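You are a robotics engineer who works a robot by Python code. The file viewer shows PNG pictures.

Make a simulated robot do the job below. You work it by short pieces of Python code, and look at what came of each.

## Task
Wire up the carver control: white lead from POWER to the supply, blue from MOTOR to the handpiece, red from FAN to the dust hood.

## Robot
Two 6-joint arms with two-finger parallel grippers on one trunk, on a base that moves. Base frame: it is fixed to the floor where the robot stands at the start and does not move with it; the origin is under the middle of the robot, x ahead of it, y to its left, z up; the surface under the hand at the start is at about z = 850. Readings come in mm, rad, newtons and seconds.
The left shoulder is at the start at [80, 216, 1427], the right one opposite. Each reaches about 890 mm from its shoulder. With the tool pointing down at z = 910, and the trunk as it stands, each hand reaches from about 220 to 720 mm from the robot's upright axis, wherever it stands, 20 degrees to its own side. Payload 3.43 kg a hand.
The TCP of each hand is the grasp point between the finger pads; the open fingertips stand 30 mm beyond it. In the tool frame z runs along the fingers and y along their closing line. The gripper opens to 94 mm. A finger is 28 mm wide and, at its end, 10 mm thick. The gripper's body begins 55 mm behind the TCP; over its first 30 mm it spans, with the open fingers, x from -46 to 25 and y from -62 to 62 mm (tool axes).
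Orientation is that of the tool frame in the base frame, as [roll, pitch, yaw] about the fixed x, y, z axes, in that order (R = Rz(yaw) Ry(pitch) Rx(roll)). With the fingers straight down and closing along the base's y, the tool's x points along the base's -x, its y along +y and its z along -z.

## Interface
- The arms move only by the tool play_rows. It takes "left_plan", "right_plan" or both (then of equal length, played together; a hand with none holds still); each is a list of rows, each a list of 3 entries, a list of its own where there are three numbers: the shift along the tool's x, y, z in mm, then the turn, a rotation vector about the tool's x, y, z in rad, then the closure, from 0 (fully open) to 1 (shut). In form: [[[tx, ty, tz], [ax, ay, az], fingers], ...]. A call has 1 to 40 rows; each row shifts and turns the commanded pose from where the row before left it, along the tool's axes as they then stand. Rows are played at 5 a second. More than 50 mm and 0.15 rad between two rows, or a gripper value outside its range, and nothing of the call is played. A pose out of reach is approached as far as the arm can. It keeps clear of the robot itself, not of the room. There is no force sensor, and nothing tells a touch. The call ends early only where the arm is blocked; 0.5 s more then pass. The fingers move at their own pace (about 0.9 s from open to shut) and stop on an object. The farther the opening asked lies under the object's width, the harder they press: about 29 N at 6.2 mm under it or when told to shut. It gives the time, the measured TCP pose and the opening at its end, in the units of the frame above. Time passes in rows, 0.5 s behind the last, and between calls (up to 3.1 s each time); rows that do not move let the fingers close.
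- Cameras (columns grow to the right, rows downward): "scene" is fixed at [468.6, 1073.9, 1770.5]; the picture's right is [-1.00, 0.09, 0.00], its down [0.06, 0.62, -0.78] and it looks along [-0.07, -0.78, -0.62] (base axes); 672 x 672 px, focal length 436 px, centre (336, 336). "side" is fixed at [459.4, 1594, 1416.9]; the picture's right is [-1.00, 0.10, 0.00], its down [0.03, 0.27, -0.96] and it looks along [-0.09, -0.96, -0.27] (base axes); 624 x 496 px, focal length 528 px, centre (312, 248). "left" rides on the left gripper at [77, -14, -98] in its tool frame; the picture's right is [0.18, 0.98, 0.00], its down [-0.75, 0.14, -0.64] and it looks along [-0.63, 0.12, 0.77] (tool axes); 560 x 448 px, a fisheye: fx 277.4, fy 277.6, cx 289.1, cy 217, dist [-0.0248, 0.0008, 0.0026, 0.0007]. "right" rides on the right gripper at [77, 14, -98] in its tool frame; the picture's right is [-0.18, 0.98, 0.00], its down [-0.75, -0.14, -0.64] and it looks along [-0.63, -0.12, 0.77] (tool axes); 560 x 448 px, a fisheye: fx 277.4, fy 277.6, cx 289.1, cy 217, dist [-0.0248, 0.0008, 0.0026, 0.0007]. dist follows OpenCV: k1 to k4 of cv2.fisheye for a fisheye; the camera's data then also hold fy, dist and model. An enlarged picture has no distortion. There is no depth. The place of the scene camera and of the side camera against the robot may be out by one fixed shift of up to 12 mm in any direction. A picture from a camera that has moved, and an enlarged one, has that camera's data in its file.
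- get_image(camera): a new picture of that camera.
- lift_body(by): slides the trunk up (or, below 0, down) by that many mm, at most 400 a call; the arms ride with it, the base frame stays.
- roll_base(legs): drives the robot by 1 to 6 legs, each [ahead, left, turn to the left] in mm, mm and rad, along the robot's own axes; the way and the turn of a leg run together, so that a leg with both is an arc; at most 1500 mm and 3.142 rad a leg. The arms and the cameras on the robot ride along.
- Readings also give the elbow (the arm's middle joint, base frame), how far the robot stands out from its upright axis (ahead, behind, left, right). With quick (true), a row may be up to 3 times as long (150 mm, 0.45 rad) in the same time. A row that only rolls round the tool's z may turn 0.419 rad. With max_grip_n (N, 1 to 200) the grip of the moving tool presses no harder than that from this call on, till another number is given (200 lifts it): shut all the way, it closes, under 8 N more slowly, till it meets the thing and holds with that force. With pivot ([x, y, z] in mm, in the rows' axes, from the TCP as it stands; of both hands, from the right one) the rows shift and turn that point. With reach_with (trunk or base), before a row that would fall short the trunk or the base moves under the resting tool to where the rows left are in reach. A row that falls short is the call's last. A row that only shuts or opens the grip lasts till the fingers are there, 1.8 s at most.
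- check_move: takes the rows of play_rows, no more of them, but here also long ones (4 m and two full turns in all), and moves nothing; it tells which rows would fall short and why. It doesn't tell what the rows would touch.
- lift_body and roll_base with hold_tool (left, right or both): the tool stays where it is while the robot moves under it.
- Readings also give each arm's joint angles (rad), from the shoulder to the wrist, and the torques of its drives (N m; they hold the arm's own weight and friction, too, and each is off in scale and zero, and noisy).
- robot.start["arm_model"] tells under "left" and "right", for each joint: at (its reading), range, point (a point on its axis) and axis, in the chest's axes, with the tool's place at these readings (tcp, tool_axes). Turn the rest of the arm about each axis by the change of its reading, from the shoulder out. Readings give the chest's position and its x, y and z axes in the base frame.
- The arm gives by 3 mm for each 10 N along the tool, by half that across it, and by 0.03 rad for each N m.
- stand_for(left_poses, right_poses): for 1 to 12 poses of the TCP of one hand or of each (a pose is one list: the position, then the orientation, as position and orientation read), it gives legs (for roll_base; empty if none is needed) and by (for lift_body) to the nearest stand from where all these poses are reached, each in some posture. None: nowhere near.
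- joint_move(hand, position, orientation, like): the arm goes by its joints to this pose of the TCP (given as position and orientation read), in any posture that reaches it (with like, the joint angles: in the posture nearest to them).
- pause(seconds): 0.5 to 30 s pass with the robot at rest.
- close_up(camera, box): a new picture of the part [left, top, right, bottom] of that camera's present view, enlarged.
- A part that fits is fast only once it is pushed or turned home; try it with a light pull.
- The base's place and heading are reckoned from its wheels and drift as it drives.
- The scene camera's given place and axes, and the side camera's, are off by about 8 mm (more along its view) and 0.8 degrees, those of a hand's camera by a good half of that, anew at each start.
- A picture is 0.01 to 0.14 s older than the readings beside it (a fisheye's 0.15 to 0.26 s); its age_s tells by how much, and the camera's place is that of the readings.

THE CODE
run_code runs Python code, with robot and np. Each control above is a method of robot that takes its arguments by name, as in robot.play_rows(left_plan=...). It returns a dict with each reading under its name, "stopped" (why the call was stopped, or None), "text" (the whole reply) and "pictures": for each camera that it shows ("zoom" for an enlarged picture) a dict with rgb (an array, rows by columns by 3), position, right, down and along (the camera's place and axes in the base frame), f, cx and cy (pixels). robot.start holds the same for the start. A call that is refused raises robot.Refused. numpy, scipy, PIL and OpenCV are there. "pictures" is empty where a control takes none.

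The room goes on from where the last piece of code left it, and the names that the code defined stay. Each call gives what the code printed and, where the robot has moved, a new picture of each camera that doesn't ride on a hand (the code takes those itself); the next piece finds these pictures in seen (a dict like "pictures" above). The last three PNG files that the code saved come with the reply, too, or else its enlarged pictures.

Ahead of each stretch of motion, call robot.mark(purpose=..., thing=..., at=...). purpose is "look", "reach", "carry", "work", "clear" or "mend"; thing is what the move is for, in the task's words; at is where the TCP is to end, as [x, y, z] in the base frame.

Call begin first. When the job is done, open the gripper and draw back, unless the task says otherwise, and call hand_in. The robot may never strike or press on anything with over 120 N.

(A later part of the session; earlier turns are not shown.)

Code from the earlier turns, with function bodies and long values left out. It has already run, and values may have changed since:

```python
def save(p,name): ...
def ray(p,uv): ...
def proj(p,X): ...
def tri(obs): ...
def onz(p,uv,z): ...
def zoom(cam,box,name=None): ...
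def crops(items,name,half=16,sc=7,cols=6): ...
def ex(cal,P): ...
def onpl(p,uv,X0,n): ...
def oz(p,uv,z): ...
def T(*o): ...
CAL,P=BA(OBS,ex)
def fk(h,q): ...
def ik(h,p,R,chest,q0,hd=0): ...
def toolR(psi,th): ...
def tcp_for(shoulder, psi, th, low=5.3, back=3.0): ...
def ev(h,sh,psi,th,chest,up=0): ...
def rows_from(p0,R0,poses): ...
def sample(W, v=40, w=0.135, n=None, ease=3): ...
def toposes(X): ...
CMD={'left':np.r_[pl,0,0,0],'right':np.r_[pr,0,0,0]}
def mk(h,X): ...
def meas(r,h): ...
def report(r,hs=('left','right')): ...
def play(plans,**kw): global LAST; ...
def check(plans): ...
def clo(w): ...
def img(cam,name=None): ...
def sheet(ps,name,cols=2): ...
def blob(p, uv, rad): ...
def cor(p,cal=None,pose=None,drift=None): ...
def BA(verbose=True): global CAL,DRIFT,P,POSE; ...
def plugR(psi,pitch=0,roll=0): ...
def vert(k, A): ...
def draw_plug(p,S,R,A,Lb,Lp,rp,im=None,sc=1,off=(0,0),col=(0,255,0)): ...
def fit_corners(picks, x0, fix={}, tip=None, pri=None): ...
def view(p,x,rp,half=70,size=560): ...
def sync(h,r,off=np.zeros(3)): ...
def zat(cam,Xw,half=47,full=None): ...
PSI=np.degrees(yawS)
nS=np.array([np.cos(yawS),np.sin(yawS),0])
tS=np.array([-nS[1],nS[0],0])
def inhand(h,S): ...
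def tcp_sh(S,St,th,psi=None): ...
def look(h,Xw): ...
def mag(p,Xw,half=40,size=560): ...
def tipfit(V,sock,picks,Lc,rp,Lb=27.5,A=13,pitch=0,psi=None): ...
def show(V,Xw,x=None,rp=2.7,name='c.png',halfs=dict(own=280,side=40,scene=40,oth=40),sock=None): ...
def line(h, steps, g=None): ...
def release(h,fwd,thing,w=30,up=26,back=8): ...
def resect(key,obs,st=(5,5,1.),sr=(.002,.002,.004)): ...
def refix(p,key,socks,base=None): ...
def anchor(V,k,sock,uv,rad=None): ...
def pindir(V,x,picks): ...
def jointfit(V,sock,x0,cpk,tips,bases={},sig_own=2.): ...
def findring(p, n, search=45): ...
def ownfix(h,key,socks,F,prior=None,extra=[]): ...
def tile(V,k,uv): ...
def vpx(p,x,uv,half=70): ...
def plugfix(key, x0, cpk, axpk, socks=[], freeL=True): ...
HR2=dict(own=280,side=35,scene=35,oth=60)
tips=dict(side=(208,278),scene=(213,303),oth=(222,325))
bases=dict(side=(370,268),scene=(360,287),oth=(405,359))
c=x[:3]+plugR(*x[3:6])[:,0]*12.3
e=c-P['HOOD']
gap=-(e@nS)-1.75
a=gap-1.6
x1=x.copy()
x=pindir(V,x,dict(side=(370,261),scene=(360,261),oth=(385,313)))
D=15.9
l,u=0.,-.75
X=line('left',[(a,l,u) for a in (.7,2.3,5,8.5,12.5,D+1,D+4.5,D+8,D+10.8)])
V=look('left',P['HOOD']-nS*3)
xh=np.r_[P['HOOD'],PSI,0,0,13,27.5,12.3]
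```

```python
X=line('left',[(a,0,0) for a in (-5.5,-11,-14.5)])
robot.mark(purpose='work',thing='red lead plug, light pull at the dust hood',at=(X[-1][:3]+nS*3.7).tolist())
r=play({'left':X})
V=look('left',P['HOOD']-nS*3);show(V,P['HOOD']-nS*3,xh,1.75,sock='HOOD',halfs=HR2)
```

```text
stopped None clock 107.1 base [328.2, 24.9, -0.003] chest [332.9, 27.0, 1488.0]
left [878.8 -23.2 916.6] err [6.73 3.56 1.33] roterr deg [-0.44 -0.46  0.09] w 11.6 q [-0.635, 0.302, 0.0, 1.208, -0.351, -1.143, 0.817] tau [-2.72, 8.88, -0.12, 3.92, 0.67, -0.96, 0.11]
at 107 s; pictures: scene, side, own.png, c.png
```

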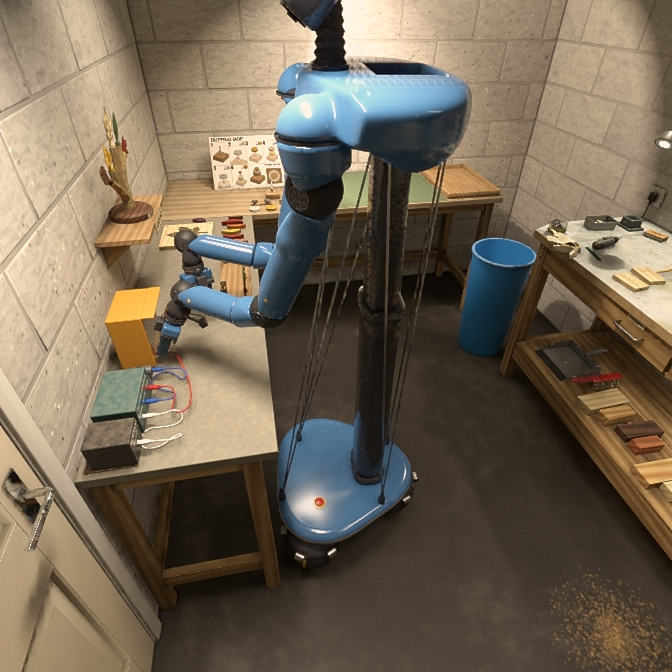

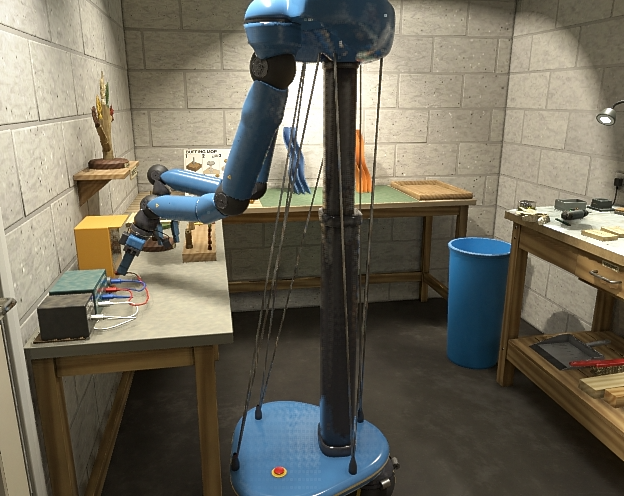

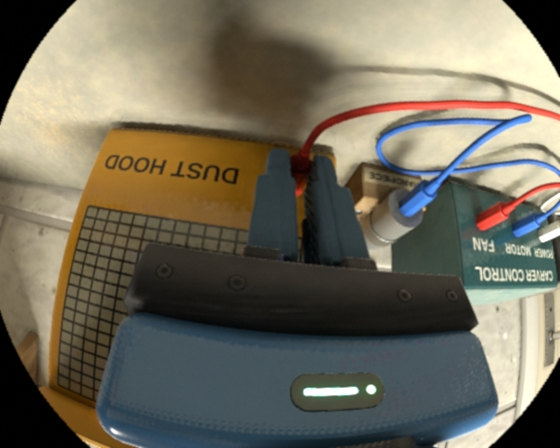

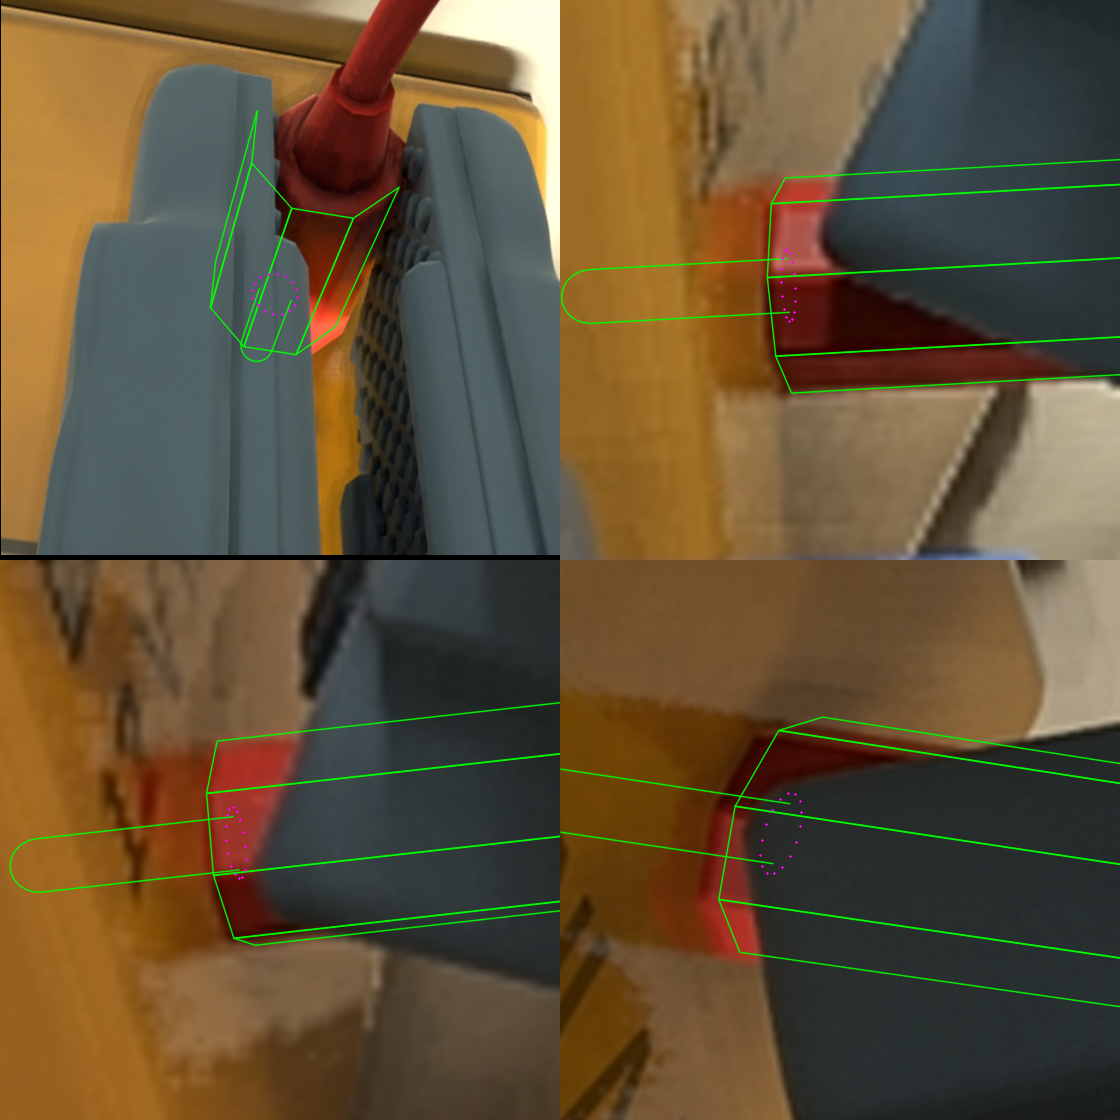

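```python
c=CMD['left'].copy();a=np.r_[c[:3]+nS*3.7,c[3:]];b=a.copy();b[5]=clo(28)
end=np.r_[715,10,990,PSI,24,0]
Xb=sample([b,[*(b[:3]-nS*22+[0,0,28]),PSI,28,clo(28)],[*(b[:3]-nS*80+[0,8,56]),PSI,27,clo(60)],end],v=26,ease=3)
X=np.vstack([a,b,Xb]);print(X[:,[0,1,2,5]].round(2))
XR=np.array([CMD['right']]*len(X));XR[6:,5]=np.linspace(CMD['right'][5],0,len(X)-5)[1:]
check({'left':X,'right':XR})
robot.mark(purpose='clear',thing='red lead plug at the dust hood',at=end[:3].tolist())
r=play({'left':X,'right':XR})
Lf=img('left','own.png');w1=zoom('scene',[105,340,217,452],'w1.png')
ims=[]
for n,Lc,rp in(('SUP',6.8,2.6),('POW',6.8,2.6),('MOT',27.1,3.1),('FAN',12.3,1.75),('HP',27.1,3.1),('HOOD',12.3,1.75)):
    p=zat('side',P[n]-nS*10);im,sc,off=mag(p,P[n]-nS*12,50,420);draw_plug(p,P[n],plugR(PSI),13,27.5,Lc+rp,rp,im=im,sc=sc,off=off);ims.append(im)
sheet(ims,'c.png',3)
```

```text
[[875.76 -26.43 915.27   1.  ]
 [875.76 -26.43 915.27   0.7 ]
 [872.   -27.04 921.6    0.7 ]
 [863.46 -28.01 933.6    0.7 ]
 [846.98 -28.33 948.27   0.69]
 [824.28 -27.49 960.57   0.55]
 [800.24 -25.92 969.91   0.39]
 [775.95 -21.65 977.48   0.26]
 [752.68 -12.34 983.73   0.15]
 [733.57  -1.85 987.64   0.07]
 [721.15   5.95 989.4    0.02]
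 [715.    10.   990.     0.  ]]
every row is in reach
stopped None clock 110.3 base [329.6, 29.3, -0.004] chest [331.7, 27.1, 1487.8]
left [717.3  14.4 990.5] err [2.3 4.4 0.5] roterr deg [-0.16  0.21  0.17] w 91.6 q [-0.805, -0.073, 0.0, 1.93, -0.321, -1.587, 0.853] tau [-0.26, 7.64, -0.05, 6.15, -0.44, 0.25, 0.06]
right [ 772.3 -199.5  963.1] err [ 0.3 -4.5 -1.9] roterr deg [ 0.24 -0.29  0.04] w 93.9 q [0.103, 0.082, 0.0, 1.714, 0.145, -1.906, -2.251] tau [-2.08, 9.89, -1.61, 9.08, 0.16, -0.4, 0.13]
at 110 s; pictures: scene, side, own.png, w1.png, c.png
```

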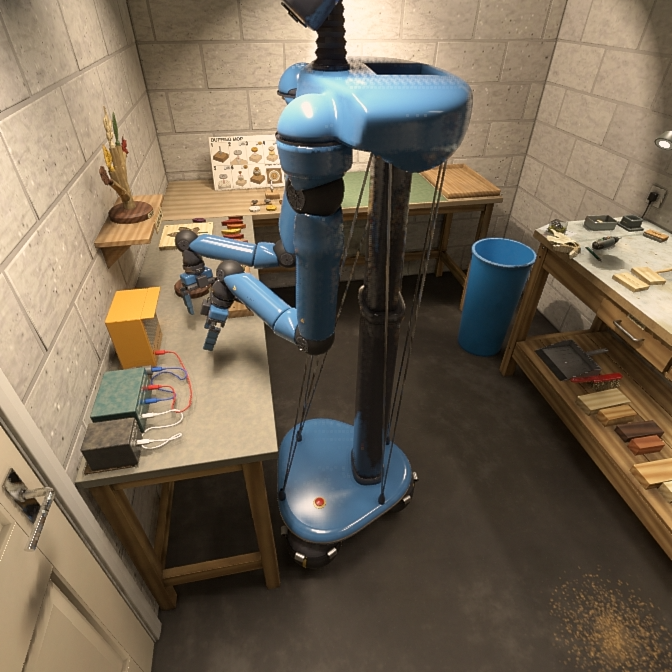

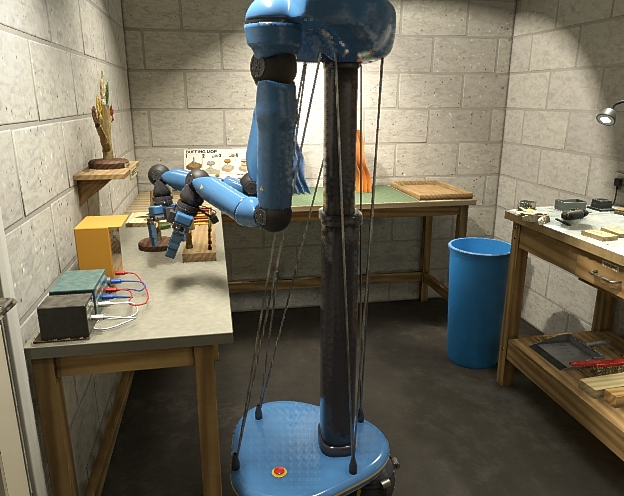

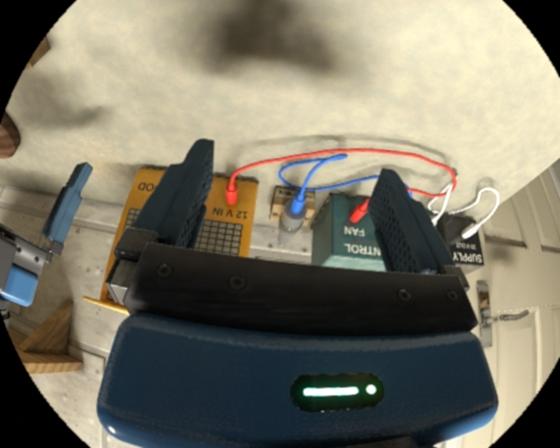

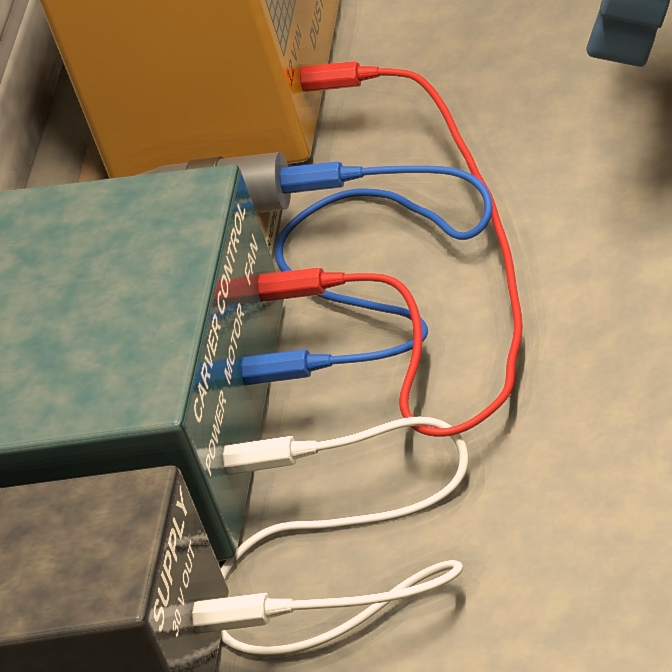

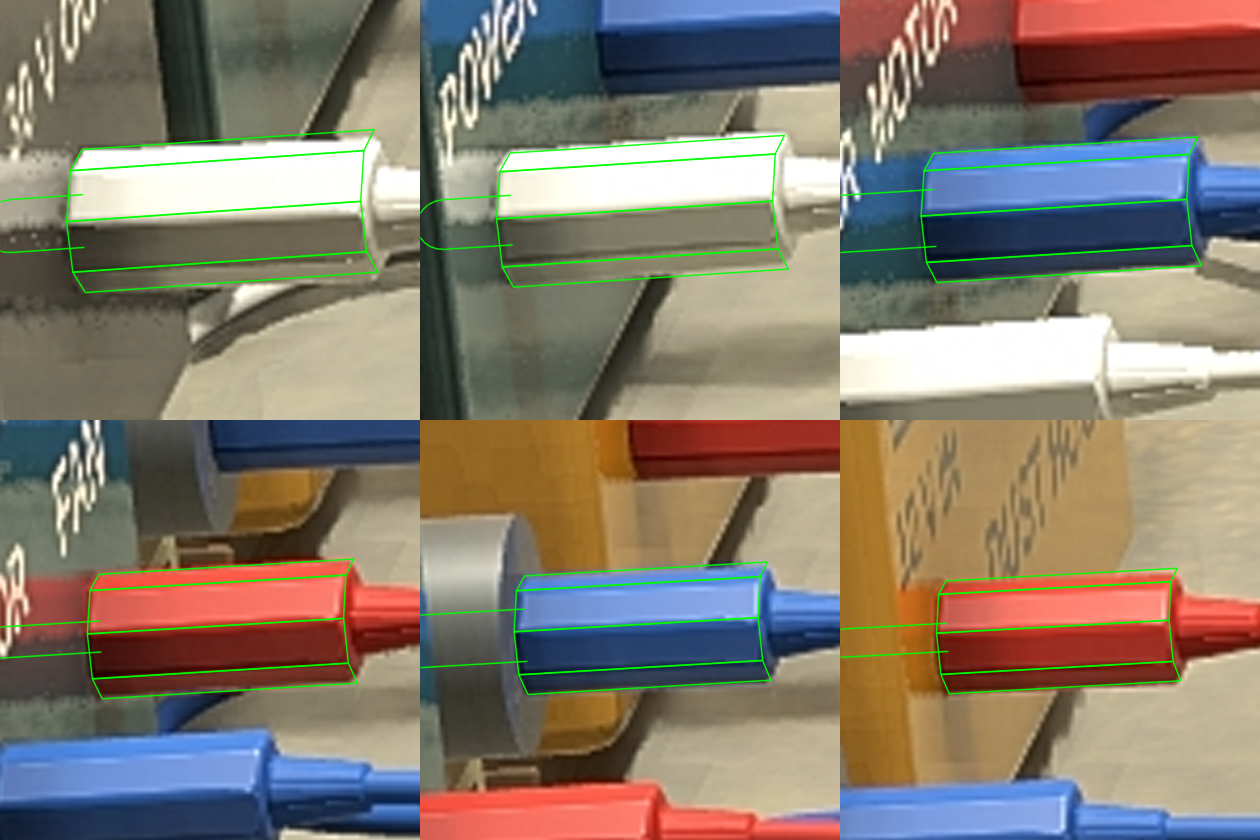

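Request:
hand_in()

```text
Handed in.
```

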